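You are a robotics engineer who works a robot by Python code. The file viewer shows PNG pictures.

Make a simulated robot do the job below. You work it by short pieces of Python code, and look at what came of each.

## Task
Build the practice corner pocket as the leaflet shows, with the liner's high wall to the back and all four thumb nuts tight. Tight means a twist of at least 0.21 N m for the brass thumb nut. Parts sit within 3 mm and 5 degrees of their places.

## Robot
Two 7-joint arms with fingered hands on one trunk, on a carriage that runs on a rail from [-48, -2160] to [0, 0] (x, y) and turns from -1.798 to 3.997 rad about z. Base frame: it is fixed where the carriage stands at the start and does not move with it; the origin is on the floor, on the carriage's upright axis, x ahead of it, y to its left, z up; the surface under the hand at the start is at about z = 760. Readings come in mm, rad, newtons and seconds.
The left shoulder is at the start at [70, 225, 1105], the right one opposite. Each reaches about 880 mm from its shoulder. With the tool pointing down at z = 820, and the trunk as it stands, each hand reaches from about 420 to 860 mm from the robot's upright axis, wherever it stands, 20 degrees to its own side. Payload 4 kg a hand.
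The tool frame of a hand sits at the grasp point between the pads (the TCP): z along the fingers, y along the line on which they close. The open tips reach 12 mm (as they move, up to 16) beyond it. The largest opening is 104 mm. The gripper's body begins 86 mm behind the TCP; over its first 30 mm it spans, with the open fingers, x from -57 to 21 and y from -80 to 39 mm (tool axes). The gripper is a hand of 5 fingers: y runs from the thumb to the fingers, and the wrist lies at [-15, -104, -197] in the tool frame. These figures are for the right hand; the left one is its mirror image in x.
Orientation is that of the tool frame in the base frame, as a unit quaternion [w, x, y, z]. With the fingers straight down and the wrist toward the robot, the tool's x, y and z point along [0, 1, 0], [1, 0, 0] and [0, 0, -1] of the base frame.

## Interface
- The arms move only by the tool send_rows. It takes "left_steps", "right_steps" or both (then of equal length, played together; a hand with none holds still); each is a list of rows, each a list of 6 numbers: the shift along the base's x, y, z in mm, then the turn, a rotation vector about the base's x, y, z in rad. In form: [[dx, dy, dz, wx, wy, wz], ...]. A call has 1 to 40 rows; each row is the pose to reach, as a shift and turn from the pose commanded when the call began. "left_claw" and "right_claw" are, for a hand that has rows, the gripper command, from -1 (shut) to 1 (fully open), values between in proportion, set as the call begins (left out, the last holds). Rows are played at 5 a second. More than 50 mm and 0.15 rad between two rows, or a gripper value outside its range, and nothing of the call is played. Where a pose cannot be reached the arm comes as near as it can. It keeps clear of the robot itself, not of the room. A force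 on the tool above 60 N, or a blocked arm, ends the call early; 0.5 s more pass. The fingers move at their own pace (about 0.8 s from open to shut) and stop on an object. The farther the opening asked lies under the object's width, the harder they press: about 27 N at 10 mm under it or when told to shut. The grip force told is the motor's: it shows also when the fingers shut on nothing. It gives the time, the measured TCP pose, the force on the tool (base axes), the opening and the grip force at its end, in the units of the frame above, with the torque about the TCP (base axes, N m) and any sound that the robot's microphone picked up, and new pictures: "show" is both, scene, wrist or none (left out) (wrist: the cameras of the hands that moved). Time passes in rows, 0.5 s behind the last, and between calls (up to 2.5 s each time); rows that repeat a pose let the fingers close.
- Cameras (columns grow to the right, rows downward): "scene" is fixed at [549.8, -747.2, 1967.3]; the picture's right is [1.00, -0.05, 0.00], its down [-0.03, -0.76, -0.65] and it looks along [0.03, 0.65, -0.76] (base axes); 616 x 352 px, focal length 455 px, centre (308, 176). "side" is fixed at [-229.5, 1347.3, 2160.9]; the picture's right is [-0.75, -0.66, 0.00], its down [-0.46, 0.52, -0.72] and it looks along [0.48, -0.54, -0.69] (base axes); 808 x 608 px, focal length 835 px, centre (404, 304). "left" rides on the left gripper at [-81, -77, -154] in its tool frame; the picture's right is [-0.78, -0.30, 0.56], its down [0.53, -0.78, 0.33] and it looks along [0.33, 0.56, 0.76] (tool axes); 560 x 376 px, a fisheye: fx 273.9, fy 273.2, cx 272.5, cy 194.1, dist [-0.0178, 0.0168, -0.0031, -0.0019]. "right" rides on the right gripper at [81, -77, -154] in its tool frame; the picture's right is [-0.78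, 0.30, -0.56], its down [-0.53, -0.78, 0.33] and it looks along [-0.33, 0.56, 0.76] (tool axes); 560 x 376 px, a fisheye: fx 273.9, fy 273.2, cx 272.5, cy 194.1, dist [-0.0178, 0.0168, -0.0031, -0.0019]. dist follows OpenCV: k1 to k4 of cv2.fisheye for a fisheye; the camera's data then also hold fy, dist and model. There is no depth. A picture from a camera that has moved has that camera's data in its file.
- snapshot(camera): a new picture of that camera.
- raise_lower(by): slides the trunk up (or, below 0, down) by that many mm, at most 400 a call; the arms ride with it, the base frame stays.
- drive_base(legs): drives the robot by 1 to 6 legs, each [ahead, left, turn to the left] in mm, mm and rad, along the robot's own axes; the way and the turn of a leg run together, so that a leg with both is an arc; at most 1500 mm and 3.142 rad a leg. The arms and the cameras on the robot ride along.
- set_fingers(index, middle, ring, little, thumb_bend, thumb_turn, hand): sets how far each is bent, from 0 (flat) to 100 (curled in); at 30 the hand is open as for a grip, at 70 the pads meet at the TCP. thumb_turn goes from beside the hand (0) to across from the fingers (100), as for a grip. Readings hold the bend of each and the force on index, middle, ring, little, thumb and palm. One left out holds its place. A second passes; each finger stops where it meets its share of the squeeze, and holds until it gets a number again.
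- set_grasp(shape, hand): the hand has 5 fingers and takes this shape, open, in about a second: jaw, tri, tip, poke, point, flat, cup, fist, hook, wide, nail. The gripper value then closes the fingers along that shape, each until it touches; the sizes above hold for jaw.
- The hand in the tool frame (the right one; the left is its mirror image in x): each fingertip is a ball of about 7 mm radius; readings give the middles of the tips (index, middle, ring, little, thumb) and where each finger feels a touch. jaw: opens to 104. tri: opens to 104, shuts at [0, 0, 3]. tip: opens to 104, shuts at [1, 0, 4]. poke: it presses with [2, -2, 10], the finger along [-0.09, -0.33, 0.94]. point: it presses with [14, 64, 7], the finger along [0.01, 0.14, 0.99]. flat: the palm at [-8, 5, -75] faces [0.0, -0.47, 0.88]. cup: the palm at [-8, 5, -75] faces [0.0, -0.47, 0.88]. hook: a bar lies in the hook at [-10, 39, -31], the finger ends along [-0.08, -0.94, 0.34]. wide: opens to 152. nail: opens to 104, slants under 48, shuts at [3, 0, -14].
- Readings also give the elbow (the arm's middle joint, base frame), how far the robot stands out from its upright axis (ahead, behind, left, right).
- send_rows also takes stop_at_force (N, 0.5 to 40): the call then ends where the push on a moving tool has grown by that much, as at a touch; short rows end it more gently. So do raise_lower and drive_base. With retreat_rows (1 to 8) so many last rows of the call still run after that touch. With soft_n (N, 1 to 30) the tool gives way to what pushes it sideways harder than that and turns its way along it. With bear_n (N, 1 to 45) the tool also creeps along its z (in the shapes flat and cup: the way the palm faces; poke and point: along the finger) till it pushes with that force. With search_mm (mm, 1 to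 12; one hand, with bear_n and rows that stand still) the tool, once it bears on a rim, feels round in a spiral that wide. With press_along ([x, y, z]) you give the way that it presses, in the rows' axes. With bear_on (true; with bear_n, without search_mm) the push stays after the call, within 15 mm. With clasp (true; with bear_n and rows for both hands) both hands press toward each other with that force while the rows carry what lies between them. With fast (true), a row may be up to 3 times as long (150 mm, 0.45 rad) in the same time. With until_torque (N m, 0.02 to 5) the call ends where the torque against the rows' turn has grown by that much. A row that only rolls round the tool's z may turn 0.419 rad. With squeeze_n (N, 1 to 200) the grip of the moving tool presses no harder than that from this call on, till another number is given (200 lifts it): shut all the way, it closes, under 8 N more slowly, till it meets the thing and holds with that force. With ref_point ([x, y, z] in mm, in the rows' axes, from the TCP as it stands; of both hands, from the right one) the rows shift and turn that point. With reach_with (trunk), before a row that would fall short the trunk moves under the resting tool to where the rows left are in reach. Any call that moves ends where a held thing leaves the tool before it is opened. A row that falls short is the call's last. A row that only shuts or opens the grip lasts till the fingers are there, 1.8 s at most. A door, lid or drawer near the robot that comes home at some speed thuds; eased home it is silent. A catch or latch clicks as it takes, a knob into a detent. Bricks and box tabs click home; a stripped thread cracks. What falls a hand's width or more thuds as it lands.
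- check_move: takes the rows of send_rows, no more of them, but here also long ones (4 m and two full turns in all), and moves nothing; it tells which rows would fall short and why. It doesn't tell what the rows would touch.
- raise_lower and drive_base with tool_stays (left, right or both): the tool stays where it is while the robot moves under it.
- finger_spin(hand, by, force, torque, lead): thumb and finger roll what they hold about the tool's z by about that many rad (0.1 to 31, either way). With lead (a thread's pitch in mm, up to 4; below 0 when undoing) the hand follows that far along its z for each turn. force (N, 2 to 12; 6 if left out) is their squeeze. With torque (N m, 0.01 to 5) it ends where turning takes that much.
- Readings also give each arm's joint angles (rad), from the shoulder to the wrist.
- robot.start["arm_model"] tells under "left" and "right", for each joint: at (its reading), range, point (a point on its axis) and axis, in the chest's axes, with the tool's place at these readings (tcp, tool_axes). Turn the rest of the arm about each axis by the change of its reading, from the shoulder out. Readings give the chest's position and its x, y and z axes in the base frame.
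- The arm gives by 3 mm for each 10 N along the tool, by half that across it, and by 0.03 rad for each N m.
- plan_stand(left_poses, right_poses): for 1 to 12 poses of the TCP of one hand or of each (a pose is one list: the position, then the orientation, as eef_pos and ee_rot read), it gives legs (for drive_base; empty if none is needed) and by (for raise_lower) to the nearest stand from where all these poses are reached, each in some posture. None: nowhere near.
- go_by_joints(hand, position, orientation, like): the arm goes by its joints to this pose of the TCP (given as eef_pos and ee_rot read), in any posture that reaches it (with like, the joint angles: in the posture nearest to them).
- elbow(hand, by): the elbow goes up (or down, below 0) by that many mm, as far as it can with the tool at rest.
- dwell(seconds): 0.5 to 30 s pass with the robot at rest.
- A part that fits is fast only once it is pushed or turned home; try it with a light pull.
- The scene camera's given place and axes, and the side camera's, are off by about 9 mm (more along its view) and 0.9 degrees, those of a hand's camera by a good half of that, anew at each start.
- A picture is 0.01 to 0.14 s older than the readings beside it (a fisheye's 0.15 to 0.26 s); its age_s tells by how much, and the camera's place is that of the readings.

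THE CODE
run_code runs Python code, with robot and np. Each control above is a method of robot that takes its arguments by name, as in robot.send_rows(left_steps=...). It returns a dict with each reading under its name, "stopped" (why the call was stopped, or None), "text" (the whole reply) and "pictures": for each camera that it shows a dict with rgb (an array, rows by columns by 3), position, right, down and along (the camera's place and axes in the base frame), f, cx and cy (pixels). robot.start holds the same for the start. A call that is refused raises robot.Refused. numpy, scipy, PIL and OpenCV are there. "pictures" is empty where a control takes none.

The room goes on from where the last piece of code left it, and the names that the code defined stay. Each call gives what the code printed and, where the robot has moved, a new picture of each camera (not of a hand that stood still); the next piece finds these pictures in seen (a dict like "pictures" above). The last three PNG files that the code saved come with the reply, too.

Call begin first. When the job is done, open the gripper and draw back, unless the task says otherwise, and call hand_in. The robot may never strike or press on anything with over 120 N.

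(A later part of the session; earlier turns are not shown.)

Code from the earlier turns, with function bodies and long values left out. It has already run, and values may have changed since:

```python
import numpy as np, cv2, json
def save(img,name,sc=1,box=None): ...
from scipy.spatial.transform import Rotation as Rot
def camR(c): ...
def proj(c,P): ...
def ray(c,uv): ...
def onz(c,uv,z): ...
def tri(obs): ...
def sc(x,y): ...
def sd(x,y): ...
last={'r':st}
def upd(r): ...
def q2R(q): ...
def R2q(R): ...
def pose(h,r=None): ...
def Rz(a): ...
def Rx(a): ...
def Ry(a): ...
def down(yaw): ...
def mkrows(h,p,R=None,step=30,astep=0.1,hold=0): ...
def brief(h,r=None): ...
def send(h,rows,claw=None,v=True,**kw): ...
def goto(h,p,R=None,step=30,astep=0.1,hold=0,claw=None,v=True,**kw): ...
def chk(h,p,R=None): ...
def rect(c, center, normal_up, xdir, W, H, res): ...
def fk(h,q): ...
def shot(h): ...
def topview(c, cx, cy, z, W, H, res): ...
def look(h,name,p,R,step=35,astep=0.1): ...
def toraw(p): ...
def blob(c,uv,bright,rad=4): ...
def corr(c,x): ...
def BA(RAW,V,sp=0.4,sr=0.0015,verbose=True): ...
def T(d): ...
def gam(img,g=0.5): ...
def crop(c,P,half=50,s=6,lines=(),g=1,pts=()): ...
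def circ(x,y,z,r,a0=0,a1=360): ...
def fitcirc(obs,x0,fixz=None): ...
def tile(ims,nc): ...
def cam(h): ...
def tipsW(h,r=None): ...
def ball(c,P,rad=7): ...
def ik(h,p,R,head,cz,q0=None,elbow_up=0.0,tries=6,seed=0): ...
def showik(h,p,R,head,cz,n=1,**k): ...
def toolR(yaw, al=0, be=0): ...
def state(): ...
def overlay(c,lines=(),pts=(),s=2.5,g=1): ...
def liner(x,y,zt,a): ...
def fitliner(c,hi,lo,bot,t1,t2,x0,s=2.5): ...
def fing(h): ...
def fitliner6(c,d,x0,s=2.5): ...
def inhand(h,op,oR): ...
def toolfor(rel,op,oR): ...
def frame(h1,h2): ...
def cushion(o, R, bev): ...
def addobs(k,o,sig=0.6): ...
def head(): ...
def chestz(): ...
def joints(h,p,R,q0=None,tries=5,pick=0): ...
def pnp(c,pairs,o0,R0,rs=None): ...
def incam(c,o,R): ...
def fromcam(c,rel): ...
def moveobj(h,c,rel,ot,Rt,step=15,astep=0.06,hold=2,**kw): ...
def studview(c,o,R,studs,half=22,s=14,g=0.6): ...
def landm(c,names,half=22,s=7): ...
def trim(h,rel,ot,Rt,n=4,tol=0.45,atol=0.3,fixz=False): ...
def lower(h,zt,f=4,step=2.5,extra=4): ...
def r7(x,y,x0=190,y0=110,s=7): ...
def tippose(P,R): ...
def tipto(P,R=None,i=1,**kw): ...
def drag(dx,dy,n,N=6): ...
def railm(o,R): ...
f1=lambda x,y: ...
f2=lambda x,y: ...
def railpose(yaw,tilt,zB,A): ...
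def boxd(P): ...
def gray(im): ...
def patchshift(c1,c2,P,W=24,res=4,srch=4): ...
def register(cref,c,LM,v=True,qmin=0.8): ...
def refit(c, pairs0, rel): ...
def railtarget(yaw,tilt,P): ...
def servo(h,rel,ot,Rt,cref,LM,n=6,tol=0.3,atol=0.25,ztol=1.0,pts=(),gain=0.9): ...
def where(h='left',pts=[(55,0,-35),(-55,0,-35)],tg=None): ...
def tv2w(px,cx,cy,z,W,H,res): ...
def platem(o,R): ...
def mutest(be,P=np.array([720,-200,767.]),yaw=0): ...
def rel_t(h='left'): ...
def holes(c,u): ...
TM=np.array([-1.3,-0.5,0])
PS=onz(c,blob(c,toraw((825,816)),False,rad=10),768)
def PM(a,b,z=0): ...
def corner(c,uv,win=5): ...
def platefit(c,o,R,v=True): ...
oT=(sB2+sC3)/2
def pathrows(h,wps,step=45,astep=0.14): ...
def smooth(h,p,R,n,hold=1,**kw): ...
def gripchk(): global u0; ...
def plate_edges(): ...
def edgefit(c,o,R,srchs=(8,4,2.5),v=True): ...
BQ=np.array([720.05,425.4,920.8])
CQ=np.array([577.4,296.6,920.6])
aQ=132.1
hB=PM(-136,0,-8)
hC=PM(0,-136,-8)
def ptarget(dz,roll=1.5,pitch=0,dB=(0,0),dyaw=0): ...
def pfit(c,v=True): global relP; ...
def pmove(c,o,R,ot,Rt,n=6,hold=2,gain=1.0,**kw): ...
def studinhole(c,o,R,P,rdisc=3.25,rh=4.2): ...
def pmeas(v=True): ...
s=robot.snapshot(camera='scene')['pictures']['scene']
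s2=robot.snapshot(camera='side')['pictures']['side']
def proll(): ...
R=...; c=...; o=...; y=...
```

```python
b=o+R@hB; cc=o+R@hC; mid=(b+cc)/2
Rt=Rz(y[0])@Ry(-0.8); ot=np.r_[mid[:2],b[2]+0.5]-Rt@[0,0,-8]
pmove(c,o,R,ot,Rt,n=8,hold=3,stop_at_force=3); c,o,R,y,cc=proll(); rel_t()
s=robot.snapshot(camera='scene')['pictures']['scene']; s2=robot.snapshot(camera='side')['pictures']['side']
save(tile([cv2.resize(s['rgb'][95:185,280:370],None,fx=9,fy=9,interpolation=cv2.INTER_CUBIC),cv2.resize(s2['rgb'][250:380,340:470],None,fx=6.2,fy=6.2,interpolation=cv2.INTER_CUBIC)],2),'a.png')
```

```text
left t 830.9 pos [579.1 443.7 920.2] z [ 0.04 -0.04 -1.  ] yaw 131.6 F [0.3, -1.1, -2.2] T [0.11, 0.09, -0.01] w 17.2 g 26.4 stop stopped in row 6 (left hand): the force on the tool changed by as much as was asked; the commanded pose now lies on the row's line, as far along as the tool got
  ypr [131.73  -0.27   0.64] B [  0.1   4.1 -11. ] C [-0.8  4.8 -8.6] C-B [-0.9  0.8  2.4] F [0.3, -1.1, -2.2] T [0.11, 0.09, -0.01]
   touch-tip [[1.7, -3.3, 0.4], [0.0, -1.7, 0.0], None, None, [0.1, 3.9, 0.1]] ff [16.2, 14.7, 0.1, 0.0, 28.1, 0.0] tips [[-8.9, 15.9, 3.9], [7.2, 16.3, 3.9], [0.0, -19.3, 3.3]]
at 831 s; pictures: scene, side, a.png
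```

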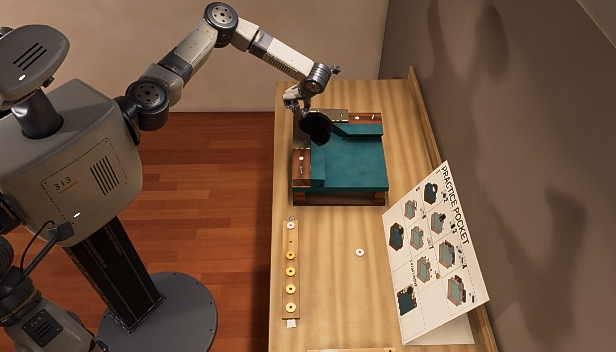

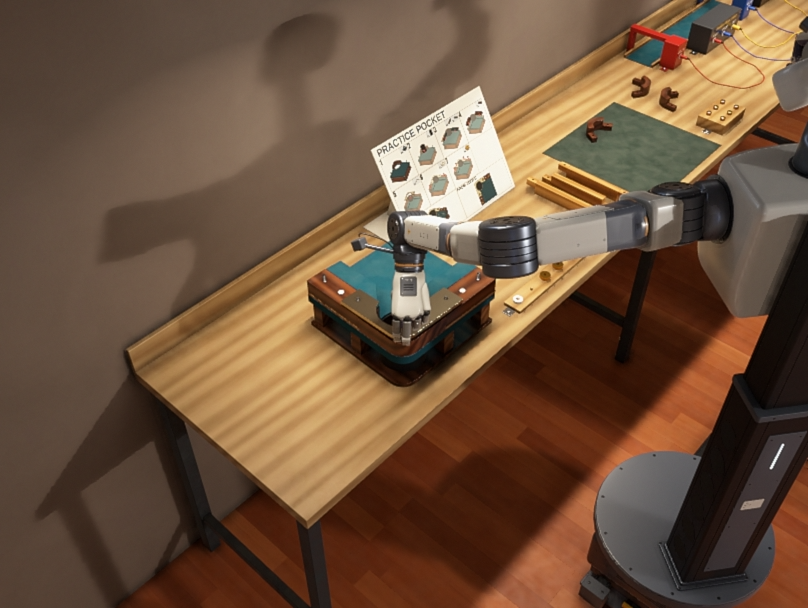

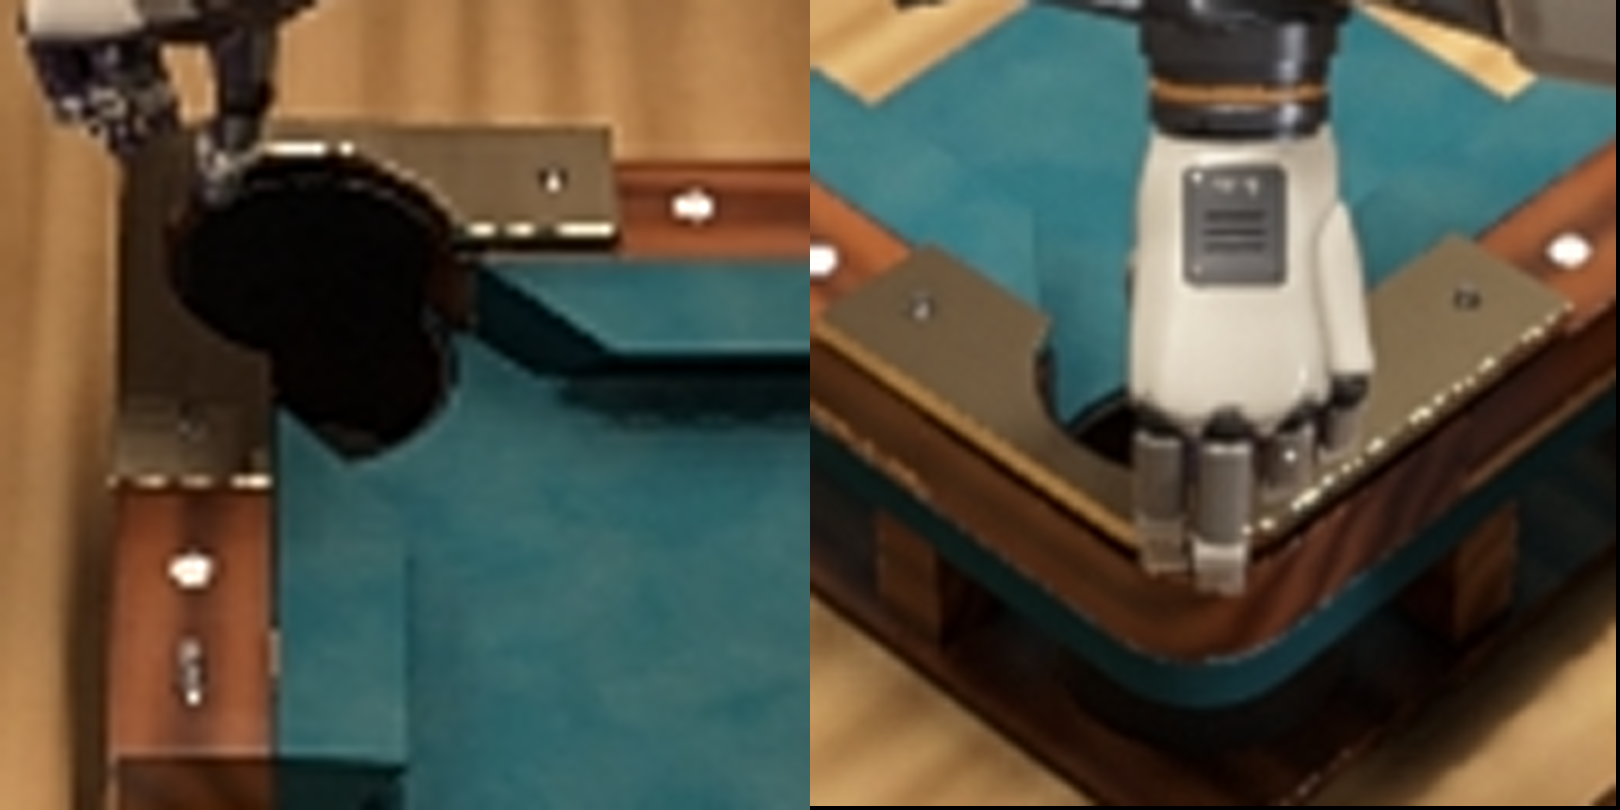

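```python
send('left',[[0,-0.4,-0.8*(i+1),0,0,0] for i in range(14)],stop_at_force=4.5); c,o,R,y,cc=proll(); rel_t()
send('left',[[0,0,0.5,0,0,0]]*5,squeeze_n=9); c,o,R,y,cc=proll(); rel_t()
send('left',[[0,0,0,0,0,0]]*4,squeeze_n=3); rel_t()
send('left',[[0,0,0,0,0,0]]*4,claw=-0.15); rel_t()
send('left',[[0,0,5,0,0,0],[0,0,15,0,0,0],[0,0,30,0,0,0],[0,-10,50,0,0,0],[0,-20,60,0,0,0],[0,-20,60,0,0,0],[0,-20,60,0,0,0]])
c=cam('left'); save(overlay(c,platem(np.r_[oT[:2],909],Rz(aQ)),g=0.7),'b.png')
s=robot.snapshot(camera='scene')['pictures']['scene']; s2=robot.snapshot(camera='side')['pictures']['side']
save(tile([cv2.resize(s['rgb'][95:185,280:370],None,fx=9,fy=9,interpolation=cv2.INTER_CUBIC),cv2.resize(s2['rgb'][250:380,340:470],None,fx=6.2,fy=6.2,interpolation=cv2.INTER_CUBIC)],2),'a.png')
```

```text
left t 832.2 pos [579.  443.5 920.2] z [ 0.04 -0.04 -1.  ] yaw 131.6 F [0.2, 0.0, -1.9] T [0.14, 0.11, 0.01] w 17.2 g 27.3 stop stopped in row 4 (left hand): the force on the tool changed by as much as was asked; the commanded pose now lies on the row's line, as far along as the tool got
  ypr [131.74  -0.14   0.48] B [  0.1   3.9 -10.4] C [-0.7  4.6 -8.6] C-B [-0.8  0.7  1.8] F [0.2, 0.0, -1.9] T [0.14, 0.11, 0.01]
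   touch-tip [[1.5, -3.0, 0.0], [-0.2, -2.4, -0.2], None, None, [-0.5, 5.5, -0.3]] ff [16.4, 14.7, 0.1, 0.0, 28.2, 0.0] tips [[-8.9, 15.9, 3.9], [7.2, 16.3, 3.9], [0.0, -19.3, 3.3]]
left t 833.5 pos [578.6 441.9 920.6] z [ 0.04 -0.04 -1.  ] yaw 131.5 F [0.2, -0.7, -3.3] T [0.11, 0.1, 0.02] w 20.2 g 9.5 stop None
  ypr [132.28  -2.85   0.3 ] B [  1.3   2.  -14.1] C [  1.7   1.4 -12.9] C-B [ 0.4 -0.6  1.2] F [0.2, -0.7, -3.3] T [0.11, 0.1, 0.02]
   touch-tip [[2.1, -3.3, 0.0], [-1.9, -5.5, -0.5], None, None, [-0.2, 5.1, 0.9]] ff [6.5, 4.4, 0.0, 0.1, 9.5, 0.0] tips [[-8.9, 15.9, 3.9], [8.9, 18.3, 4.2], [-0.1, -19.8, 2.6]]
left t 834.8 pos [578.6 441.8 921. ] z [ 0.04 -0.04 -1.  ] yaw 131.5 F [-0.1, 0.5, -0.7] T [0.03, 0.0, -0.04] w 20.7 g 2.6 stop None
   touch-tip [[1.5, -4.8, 1.2], [-2.7, -6.2, 0.9], None, None, [-1.5, 6.2, 0.5]] ff [2.9, 2.1, 0.1, 0.0, 3.9, 0.1] tips [[-8.3, 16.7, 4.4], [8.9, 18.3, 4.2], [0.5, -20.9, 2.5]]
left t 836.6 pos [579.3 443.  920.6] z [ 0.04 -0.04 -1.  ] yaw 131.6 F [-1.1, -0.2, -0.9] T [-0.02, 0.0, 0.01] w 43.6 g 0.0 stop None
   touch-tip None ff [0.1, 0.0, 0.1, 0.0, 0.0, 0.0] tips [[-9.3, 29.2, 3.4], [10.1, 28.8, 3.2], [0.1, -30.1, 3.6]]
left t 838.2 pos [579.  423.  983.2] z [ 0.04 -0.04 -1.  ] yaw 131.6 F [0.3, 0.1, -0.5] T [0.0, -0.01, 0.0] w 43.3 g 0.1 stop None
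at 838 s; pictures: scene, left, side, b.png, a.png
```

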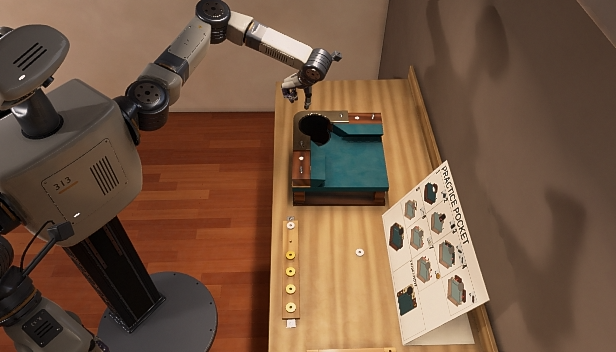

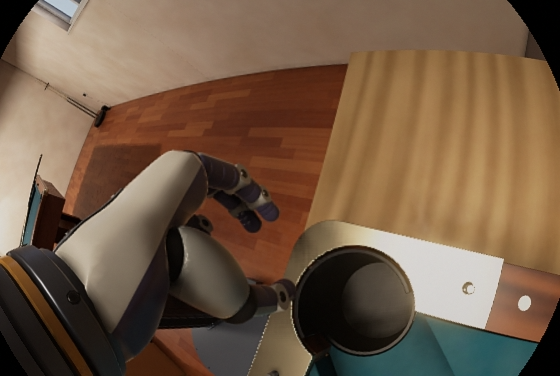

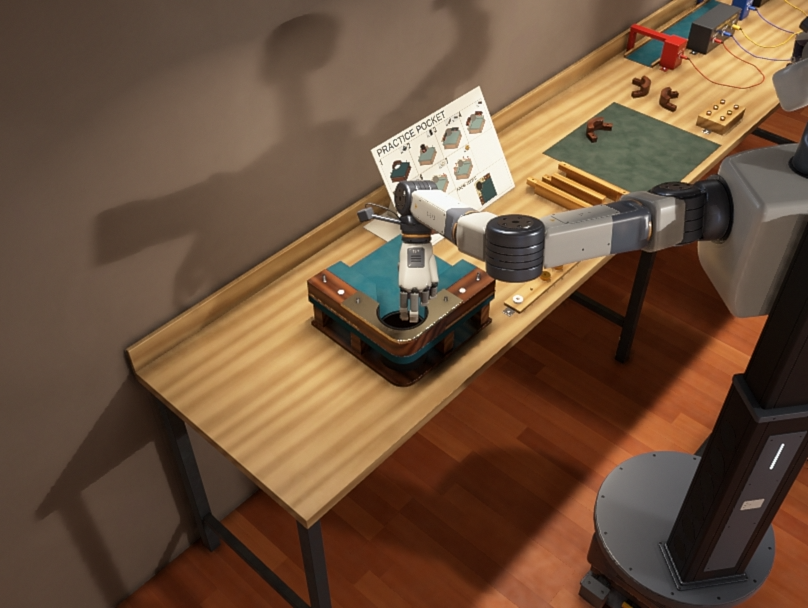

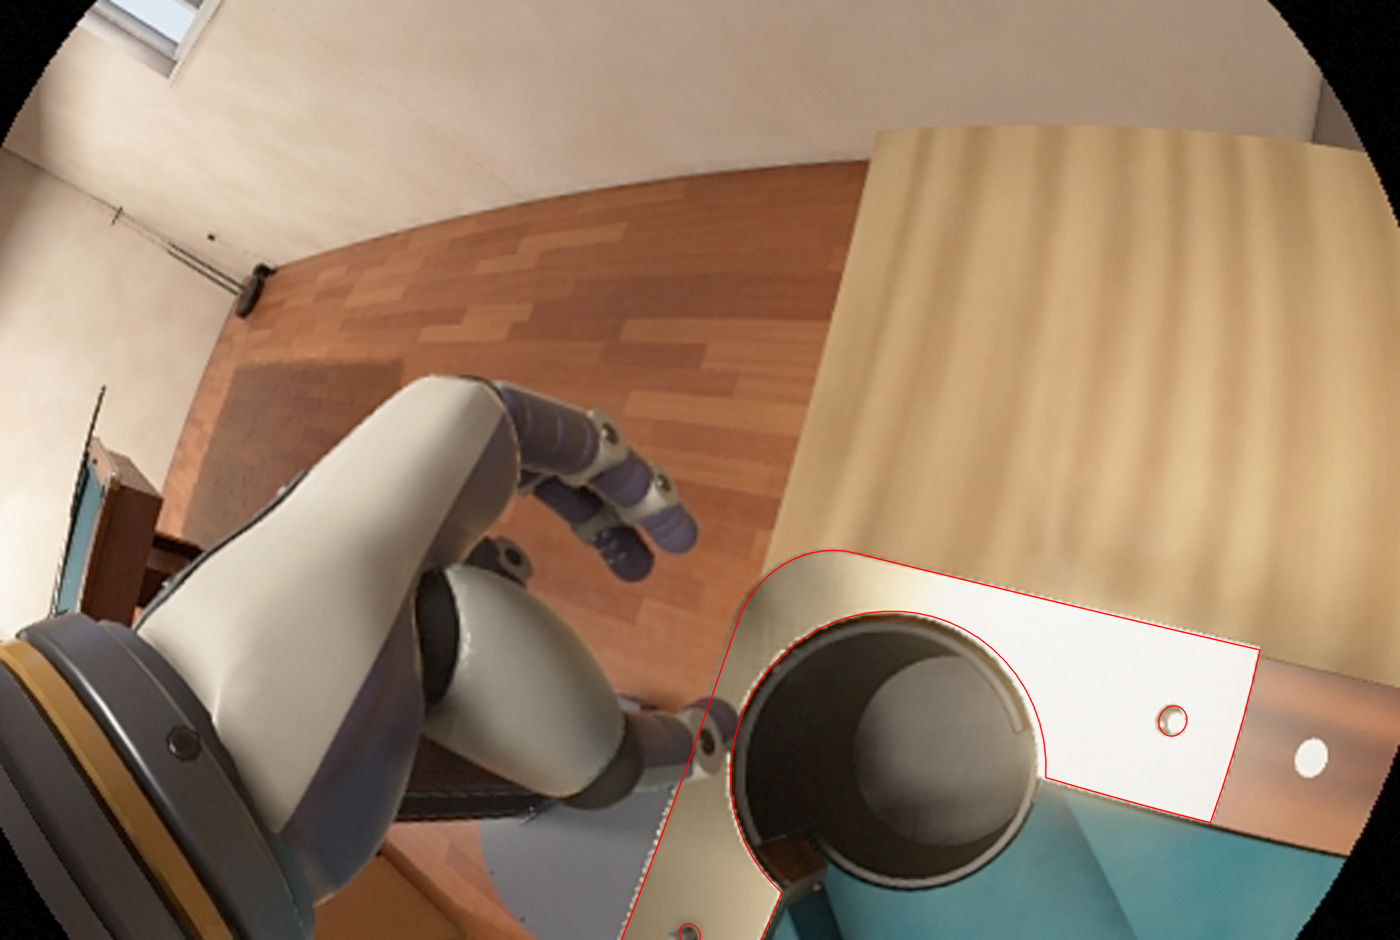

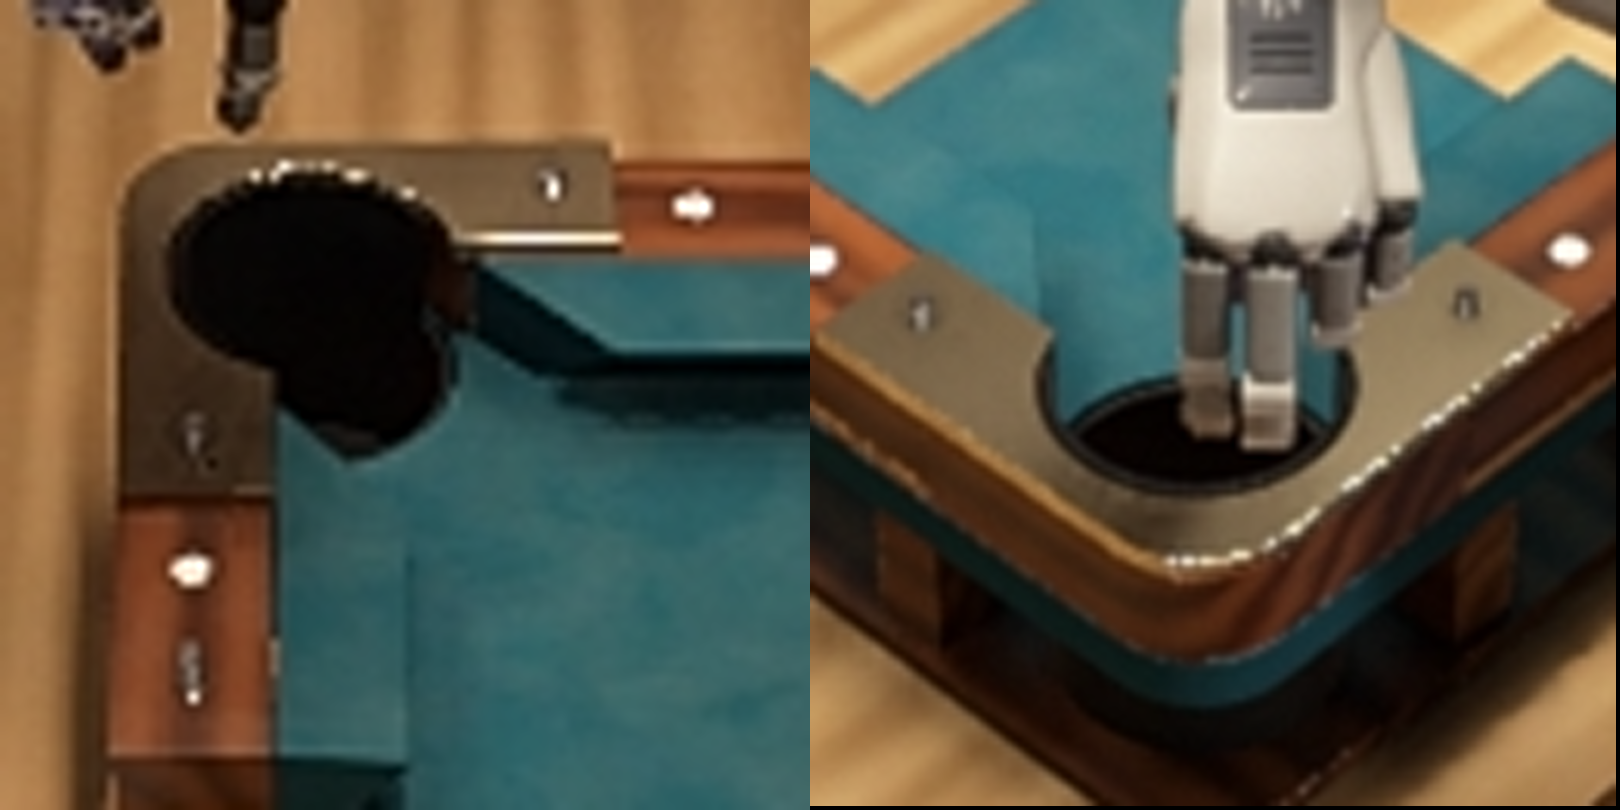

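```python
o,R,tg=edgefit(c,np.r_[oT[:2],909],Rz(aQ)); oPl,RPl=o,R; cc=o+R@[32.5,0,0]; print(cc)
save(gam(topview(c,cc[0],cc[1],906,150,150,6),0.5),'a.png')
for u in[(1022,735),(765,842)]:
    P=onz(c,toraw(u),906)-cc; print(P,np.degrees(np.arctan2(P[1],P[0])))
print('dot z check',onz(c,blob(c,toraw((1310,757)),True,rad=11),901)-(o+R@PM(-191,0)))
```

```text
fit n 78 med res px 0.22 o [648.9 364.4 913.8] yaw,pitch,roll [132.33   1.28  -0.08]
[627.02 388.46 913.12]
[45.26 25.69 -7.12] 29.577131532074365
[-32.77 -39.21  -7.12] -129.88777084776697
dot z check [  1.69  -1.73 -13.9 ]
at 838 s; pictures: a.png
```

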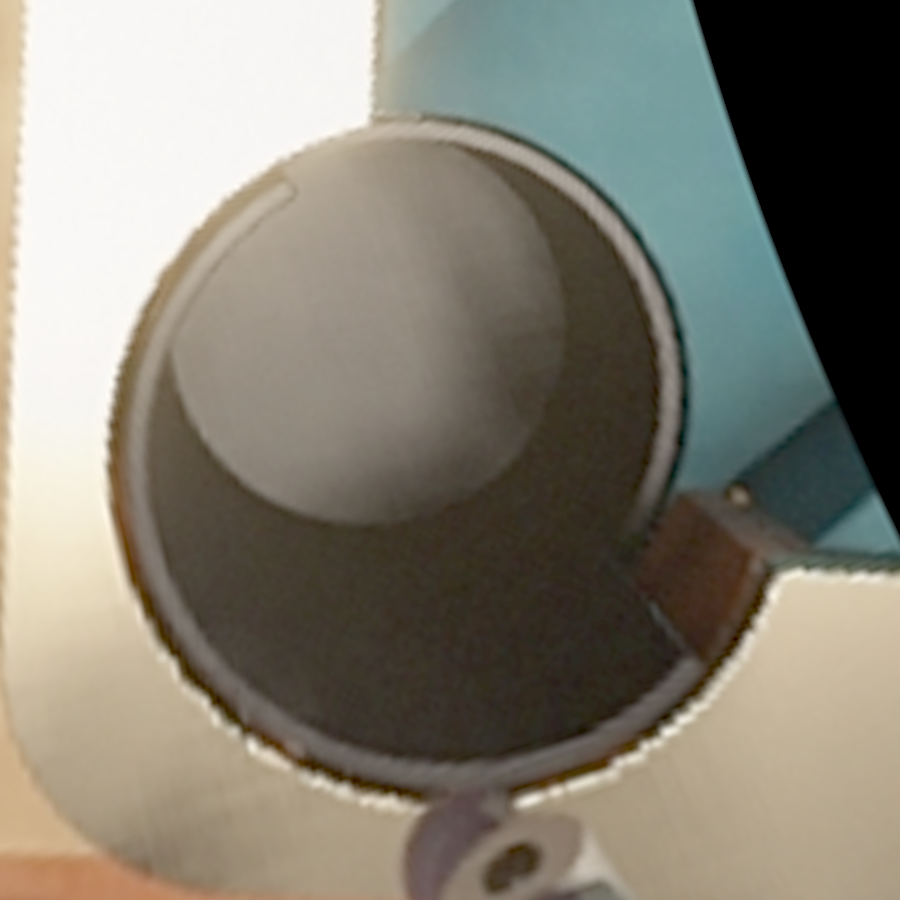

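```python
goto('left',[660,400,985],toolR(60))
upd(robot.set_grasp(shape='poke',hand='left')); upd(robot.dwell(seconds=0.5)); fing('left')
RA_=Rz(132.1); oA_=np.r_[oT[:2],0]
def probe(P,yaw,ztop,N=6):
    R=toolR(yaw); tipto([P[0],P[1],ztop+35],R,i=0,v=False); tipto([P[0],P[1],ztop+14],R,i=0,hold=1,v=False)
    send('left',[[0,0,-1.2*(i+1),0,0,0] for i in range(14)],stop_at_force=2.5,v=False); z1=tipsW('left')[0][2]
    r=send('left',[[0,0,0,0,0,0]]*7,bear_n=N,press_along=[0,0,-1],v=False); print(np.round(tipsW('left')[0],1),'first %.1f'%z1,r['left_force'],r['left_finger forces'])
    send('left',[[0,0,8,0,0,0],[0,0,20,0,0,0],[0,0,35,0,0,0]],v=False)
for ab,z in[((-120,12),909),((-174,12),901)]: probe(oA_+RA_@PM(*ab),60,z)
goto('left',[620,330,975],toolR(30),v=False)
for ab,z in[((12,-120),909),((12,-174),901)]: probe(oA_+RA_@PM(*ab),30,z)
state()
```

```text
left t 841.3 pos [658.8 399.4 983.2] z [-0.  0. -1.] yaw 59.4 F [0.6, -0.2, -0.4] T [-0.01, 0.01, -0.02] w 43.3 g 0.1 stop None
  bend [71.0, 93.0, 95.0, 96.0, 100.0, 100.0] ff [0.1, 0.0, 0.1, 0.0, 0.0, 0.1] w 0.1 g 0.1
  tips [[-2.0, 1.2, 3.2], [8.7, -4.0, -46.5], [24.2, -7.0, -55.0], [37.5, -8.3, -61.4], [-6.2, -2.9, -41.1]]
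[706.1 439.7 916.4] first 916.7 [-0.7, 0.6, 6.4] [7.0, 0.1, 0.0, 0.0, 0.0, 0.2]
[758.1 439.9 910.1] first 910.2 [0.3, -0.6, 5.8] [5.5, 0.0, 0.0, 0.1, 0.0, 0.0]
[565.6 319.1 918.5] first 917.1 [0.8, 3.0, 6.8] [6.8, 0.1, 0.1, 0.0, 0.1, 0.0]
[565.2 263.8 907.8] first 910.1 [0.3, 0.0, 4.9] [5.6, 0.0, 0.1, 0.1, 0.0, 0.0]
base [-2.1, 0.7, -0.703] deg -40.3 chest [0.1, 0.9, 1239.4] stop None
   left [563.7, 265.7, 945.7] q [1.086, 2.066, -1.646, 2.32, 0.656, -1.133, 1.869] elb [299.3, 445.5, 1303.2]
   right [220.5, -482.0, 1250.5] q [2.33, 1.028, -1.763, 2.075, -1.564, 1.463, -2.108] elb [-161.5, -525.4, 1367.0]
at 871 s; pictures: scene, left, side
```

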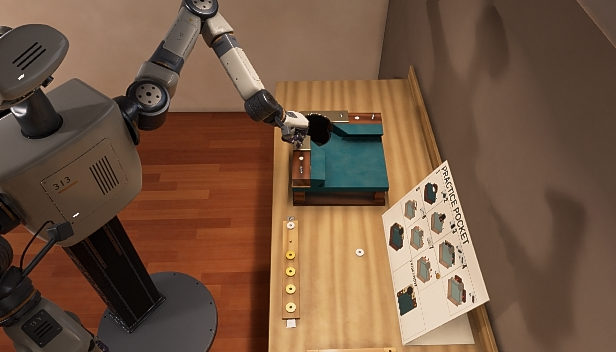

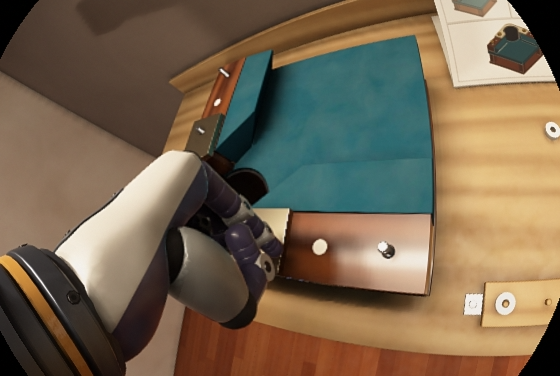

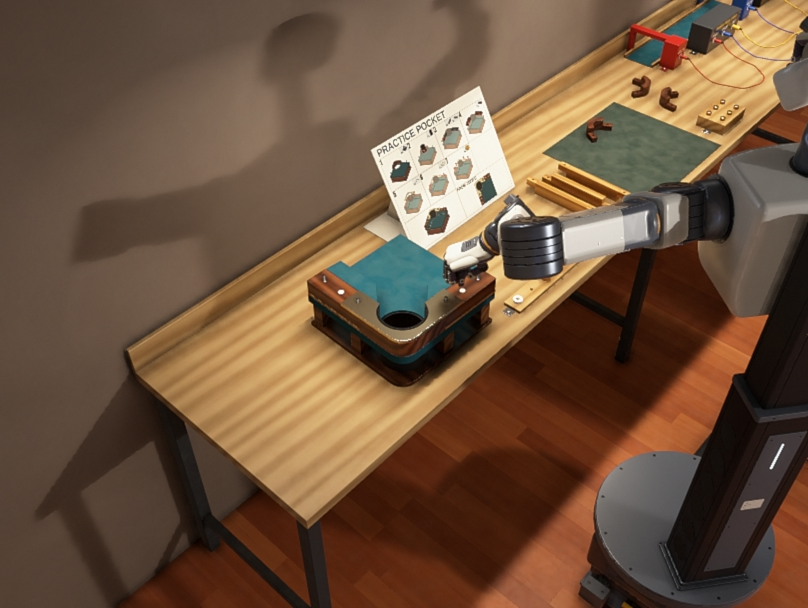

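```python
goto('left',[620,150,975],toolR(20)); goto('left',[720,0,900],toolR(10))
upd(robot.set_grasp(shape='nail',hand='left'))
upd(robot.raise_lower(by=-50))
def hoverpick(W,yaw,ztop,claw,dz=10):
    R=toolR(yaw); p=np.array(W,float)-R@TM
    goto('left',[p[0],p[1],ztop+dz],R,claw=claw,step=20,hold=4,v=False)
    c=cam('left'); u=blob(c,proj(c,np.r_[W[:2],ztop])[0],False,rad=10); u=blob(c,u,False,rad=8); w=onz(c,u,ztop); e=w[:2]-tipsW('left')[[0,4]].mean(0)[:2]; print('seen',w,'err',e); return c,w,e
c,w,e=hoverpick(PS,10,768,-0.3); save(overlay(c,[circ(*w,12)],[q-[0,0,q[2]-768] for q in tipsW('left')[[0,4]]]),'a.png'); state()
```

```text
left t 872.5 pos [622.2 149.6 976.3] z [ 0.  0. -1.] yaw 20.1 F [0.3, 0.7, -1.0] T [-0.05, 0.0, 0.03] w 0.1 g 0.0 stop None
left t 874.4 pos [718.6   1.1 897.7] z [-0.01 -0.   -1.  ] yaw 10.1 F [0.1, 0.1, -0.3] T [0.04, -0.04, 0.02] w 0.1 g 0.0 stop None
seen [739.84 -28.42 768.  ] err [-0.99  0.48]
base [-2.1, 0.7, -0.703] deg -40.3 chest [0.6, -0.0, 1189.9] stop None
   left [740.9, -26.9, 775.3] q [1.045, 1.04, -1.477, 1.494, 0.623, -1.145, 1.641] elb [509.5, 236.1, 1092.1]
   right [221.3, -483.4, 1200.2] q [2.332, 1.028, -1.763, 2.073, -1.562, 1.463, -2.11] elb [-164.0, -523.0, 1317.9]
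at 879 s; pictures: scene, right, left, side, a.png
```

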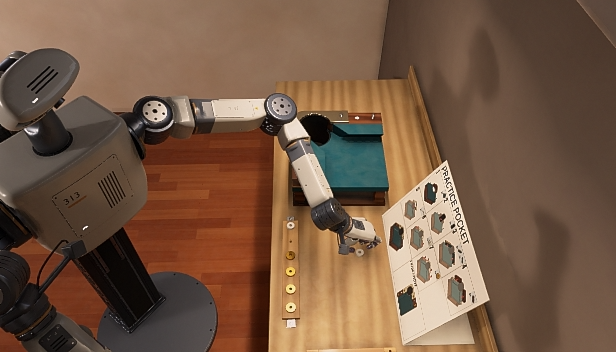

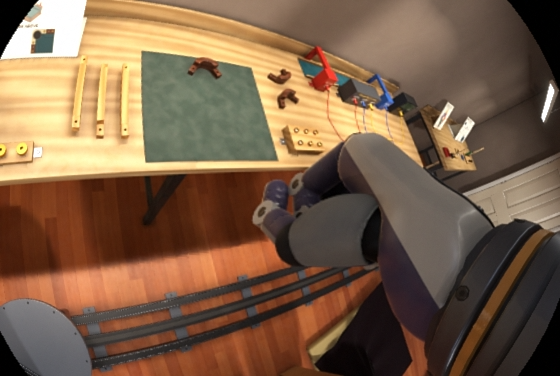

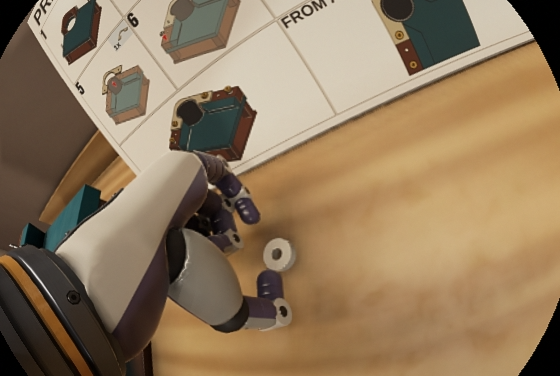

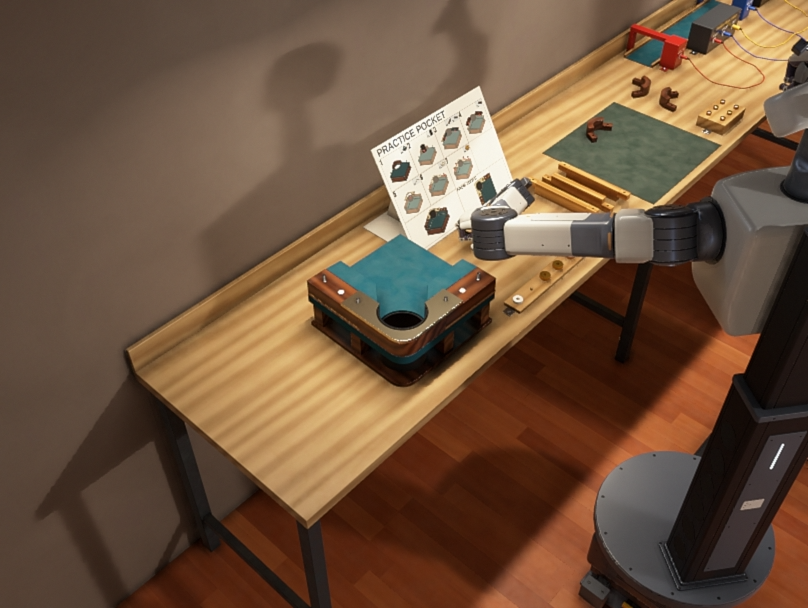

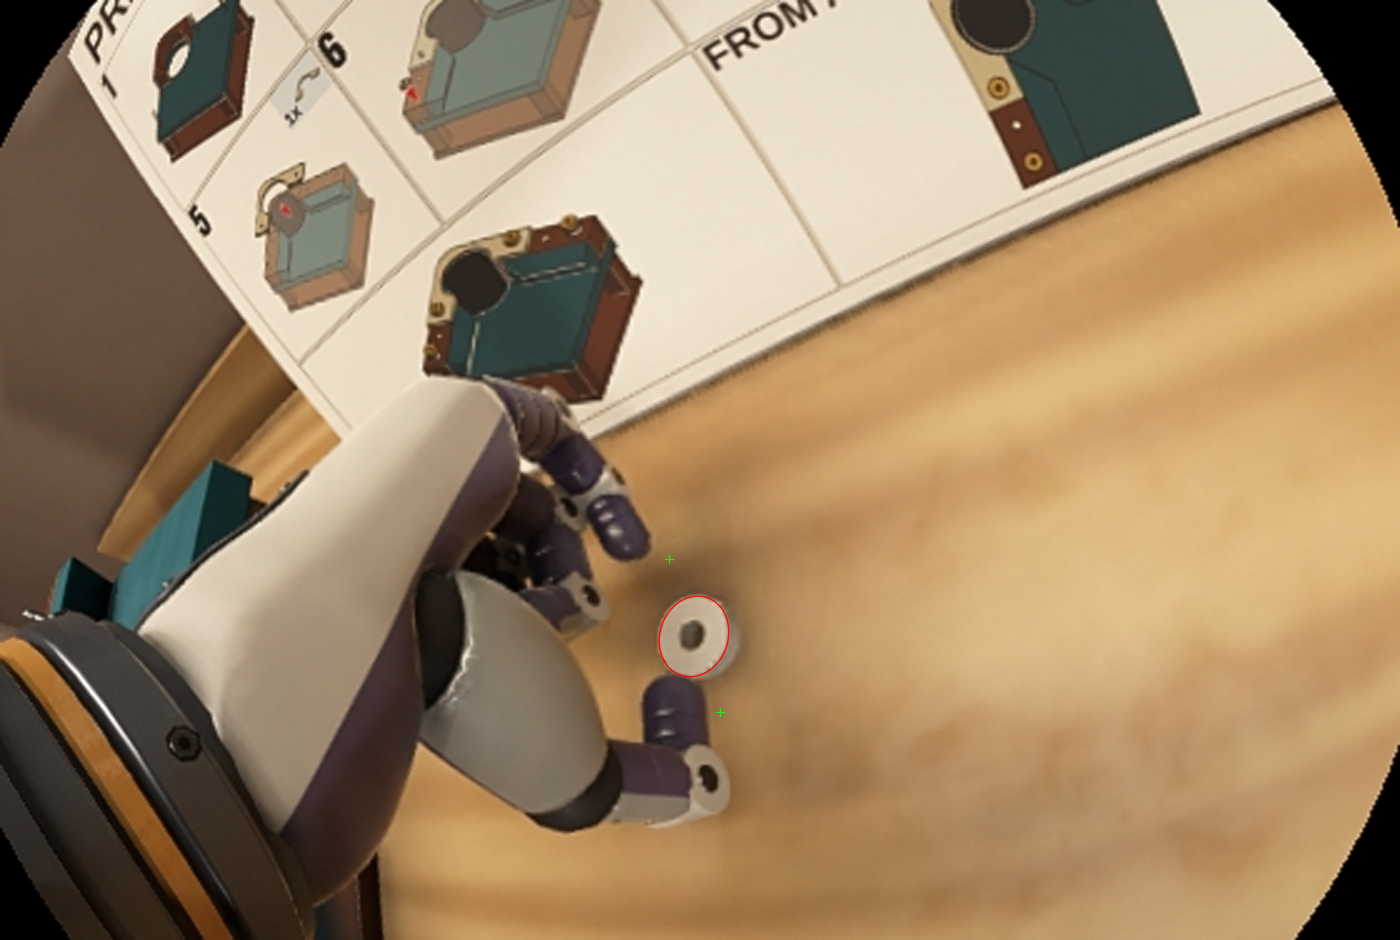

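```python
def dopick(e,depth,sq=6,lift=40):
    l=pose('left')[1][:,0]; e=e+0.8*l[:2]
    n1=int(max(0,(depth-9)//3))
    send('left',[[e[0],e[1],-3*(i+1),0,0,0] for i in range(n1)]+[[e[0],e[1],-3*n1-1.3*(i+1),0,0,0] for i in range(11)],stop_at_force=2); rel_t()
    send('left',[[0,0,0,0,0,0]]*7,claw=-1,squeeze_n=sq); rel_t()
    c=cam('left')
    send('left',[[0,0,3*(i+1),0,0,0] for i in range(6)]+[[0,0,18+(lift-18)*(i+1)/3,0,0,0] for i in range(3)]+[[0,0,lift,0,0,0]]); rel_t()
    return c
cK=dopick(e,21)
goto('left',[680,60,960],toolR(10)); 
Rw=toolR(10); pS=np.array([-2,-1,-6.5])   # spacer's bottom centre in the tool
D0=np.array([573.0,190.4,921.5]); p=D0+Rw[:,0]*24+[0,0,6]-Rw@pS
goto('left',[p[0],p[1],955],Rw); goto('left',p,Rw,step=10,hold=4); rel_t(); state()
cD=cam('left'); tp,tR=pose('left'); save(overlay(cD,[circ(*D0,4),circ(*D0[:2],902,4.8)],g=0.8),'a.png')
save(tile([crop(cD,tp+tR@np.array([-2,-1,-11]),30,14,g=0.6),crop(cD,D0-[0,0,10],30,14,[circ(*D0,3.25),circ(*D0[:2],902,4.8)],g=0.7)],2),'b.png')
```

```text
left t 882.7 pos [739.8 -25.9 753.6] z [ 0. -0. -1.] yaw 9.6 F [-0.1, -0.2, 1.6] T [0.03, -0.01, 0.0] w 35.8 g 0.2 stop stopped in row 15 (left hand): the force on the tool changed by as much as was asked; the commanded pose now lies on the row's line, as far along as the tool got
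   touch-tip [[-1.7, -3.6, 7.0], None, None, None, None] ff [1.9, 0.0, 0.1, 0.0, 0.0, 0.0] tips [[-3.0, 25.0, -13.0], [8.7, -4.0, -46.5], [-1.9, -26.0, -14.7]]
left t 885.3 pos [739.6 -26.  753.5] z [ 0. -0. -1.] yaw 9.6 F [-0.6, -0.3, 1.3] T [0.01, -0.02, 0.02] w 17.0 g 5.6 stop None
   touch-tip [[2.5, -5.2, 2.3], None, None, None, [-0.6, 5.8, 0.7]] ff [8.0, 0.1, 0.0, 0.1, 7.7, 0.0] tips [[-4.2, 15.9, -13.4], [9.0, -3.3, -59.4], [-2.5, -17.5, -14.6]]
left t 887.5 pos [738.1 -26.5 793.8] z [ 0. -0. -1.] yaw 9.6 F [0.2, 1.2, 0.7] T [-0.01, 0.0, -0.01] w 17.2 g 6.4 stop None
   touch-tip [[2.8, -4.6, 1.8], None, None, None, [-0.8, 5.2, 0.4]] ff [7.1, 0.0, 0.0, 0.0, 6.9, 0.0] tips [[-4.2, 15.9, -13.4], [9.7, -1.8, -59.4], [-2.5, -17.5, -14.6]]
left t 889.4 pos [682.3  60.8 960.9] z [ 0.01 -0.   -1.  ] yaw 10.2 F [1.0, 0.7, 0.4] T [-0.01, -0.03, 0.01] w 17.2 g 6.1 stop None
left t 891.3 pos [566.7 214.9 952.4] z [-0. -0. -1.] yaw 10.1 F [0.4, 0.2, -0.2] T [-0.01, 0.01, -0.01] w 17.5 g 6.1 stop None
left t 893.0 pos [570.6 217.8 920.8] z [-0.01  0.   -1.  ] yaw 10.1 F [0.6, 0.1, 0.3] T [-0.01, -0.02, -0.05] w 17.5 g 6.0 stop None
   touch-tip [[3.8, -5.1, 2.7], None, None, None, [-1.6, 5.3, 2.7]] ff [7.6, 0.0, 0.0, 0.0, 7.6, 0.0] tips [[-4.2, 15.9, -13.4], [9.7, -1.8, -59.4], [-1.8, -17.7, -16.0]]
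base [-2.1, 0.7, -0.703] deg -40.3 chest [0.5, 0.2, 1187.2] stop None
   left [570.6, 217.8, 920.8] q [1.166, 2.084, -1.587, 2.36, 0.738, -1.021, 1.51] elb [291.3, 449.4, 1246.6]
   right [221.4, -483.4, 1200.1] q [2.334, 1.026, -1.763, 2.072, -1.56, 1.464, -2.112] elb [-165.8, -520.6, 1320.6]
at 893 s; pictures: scene, left, side, a.png, b.png
```

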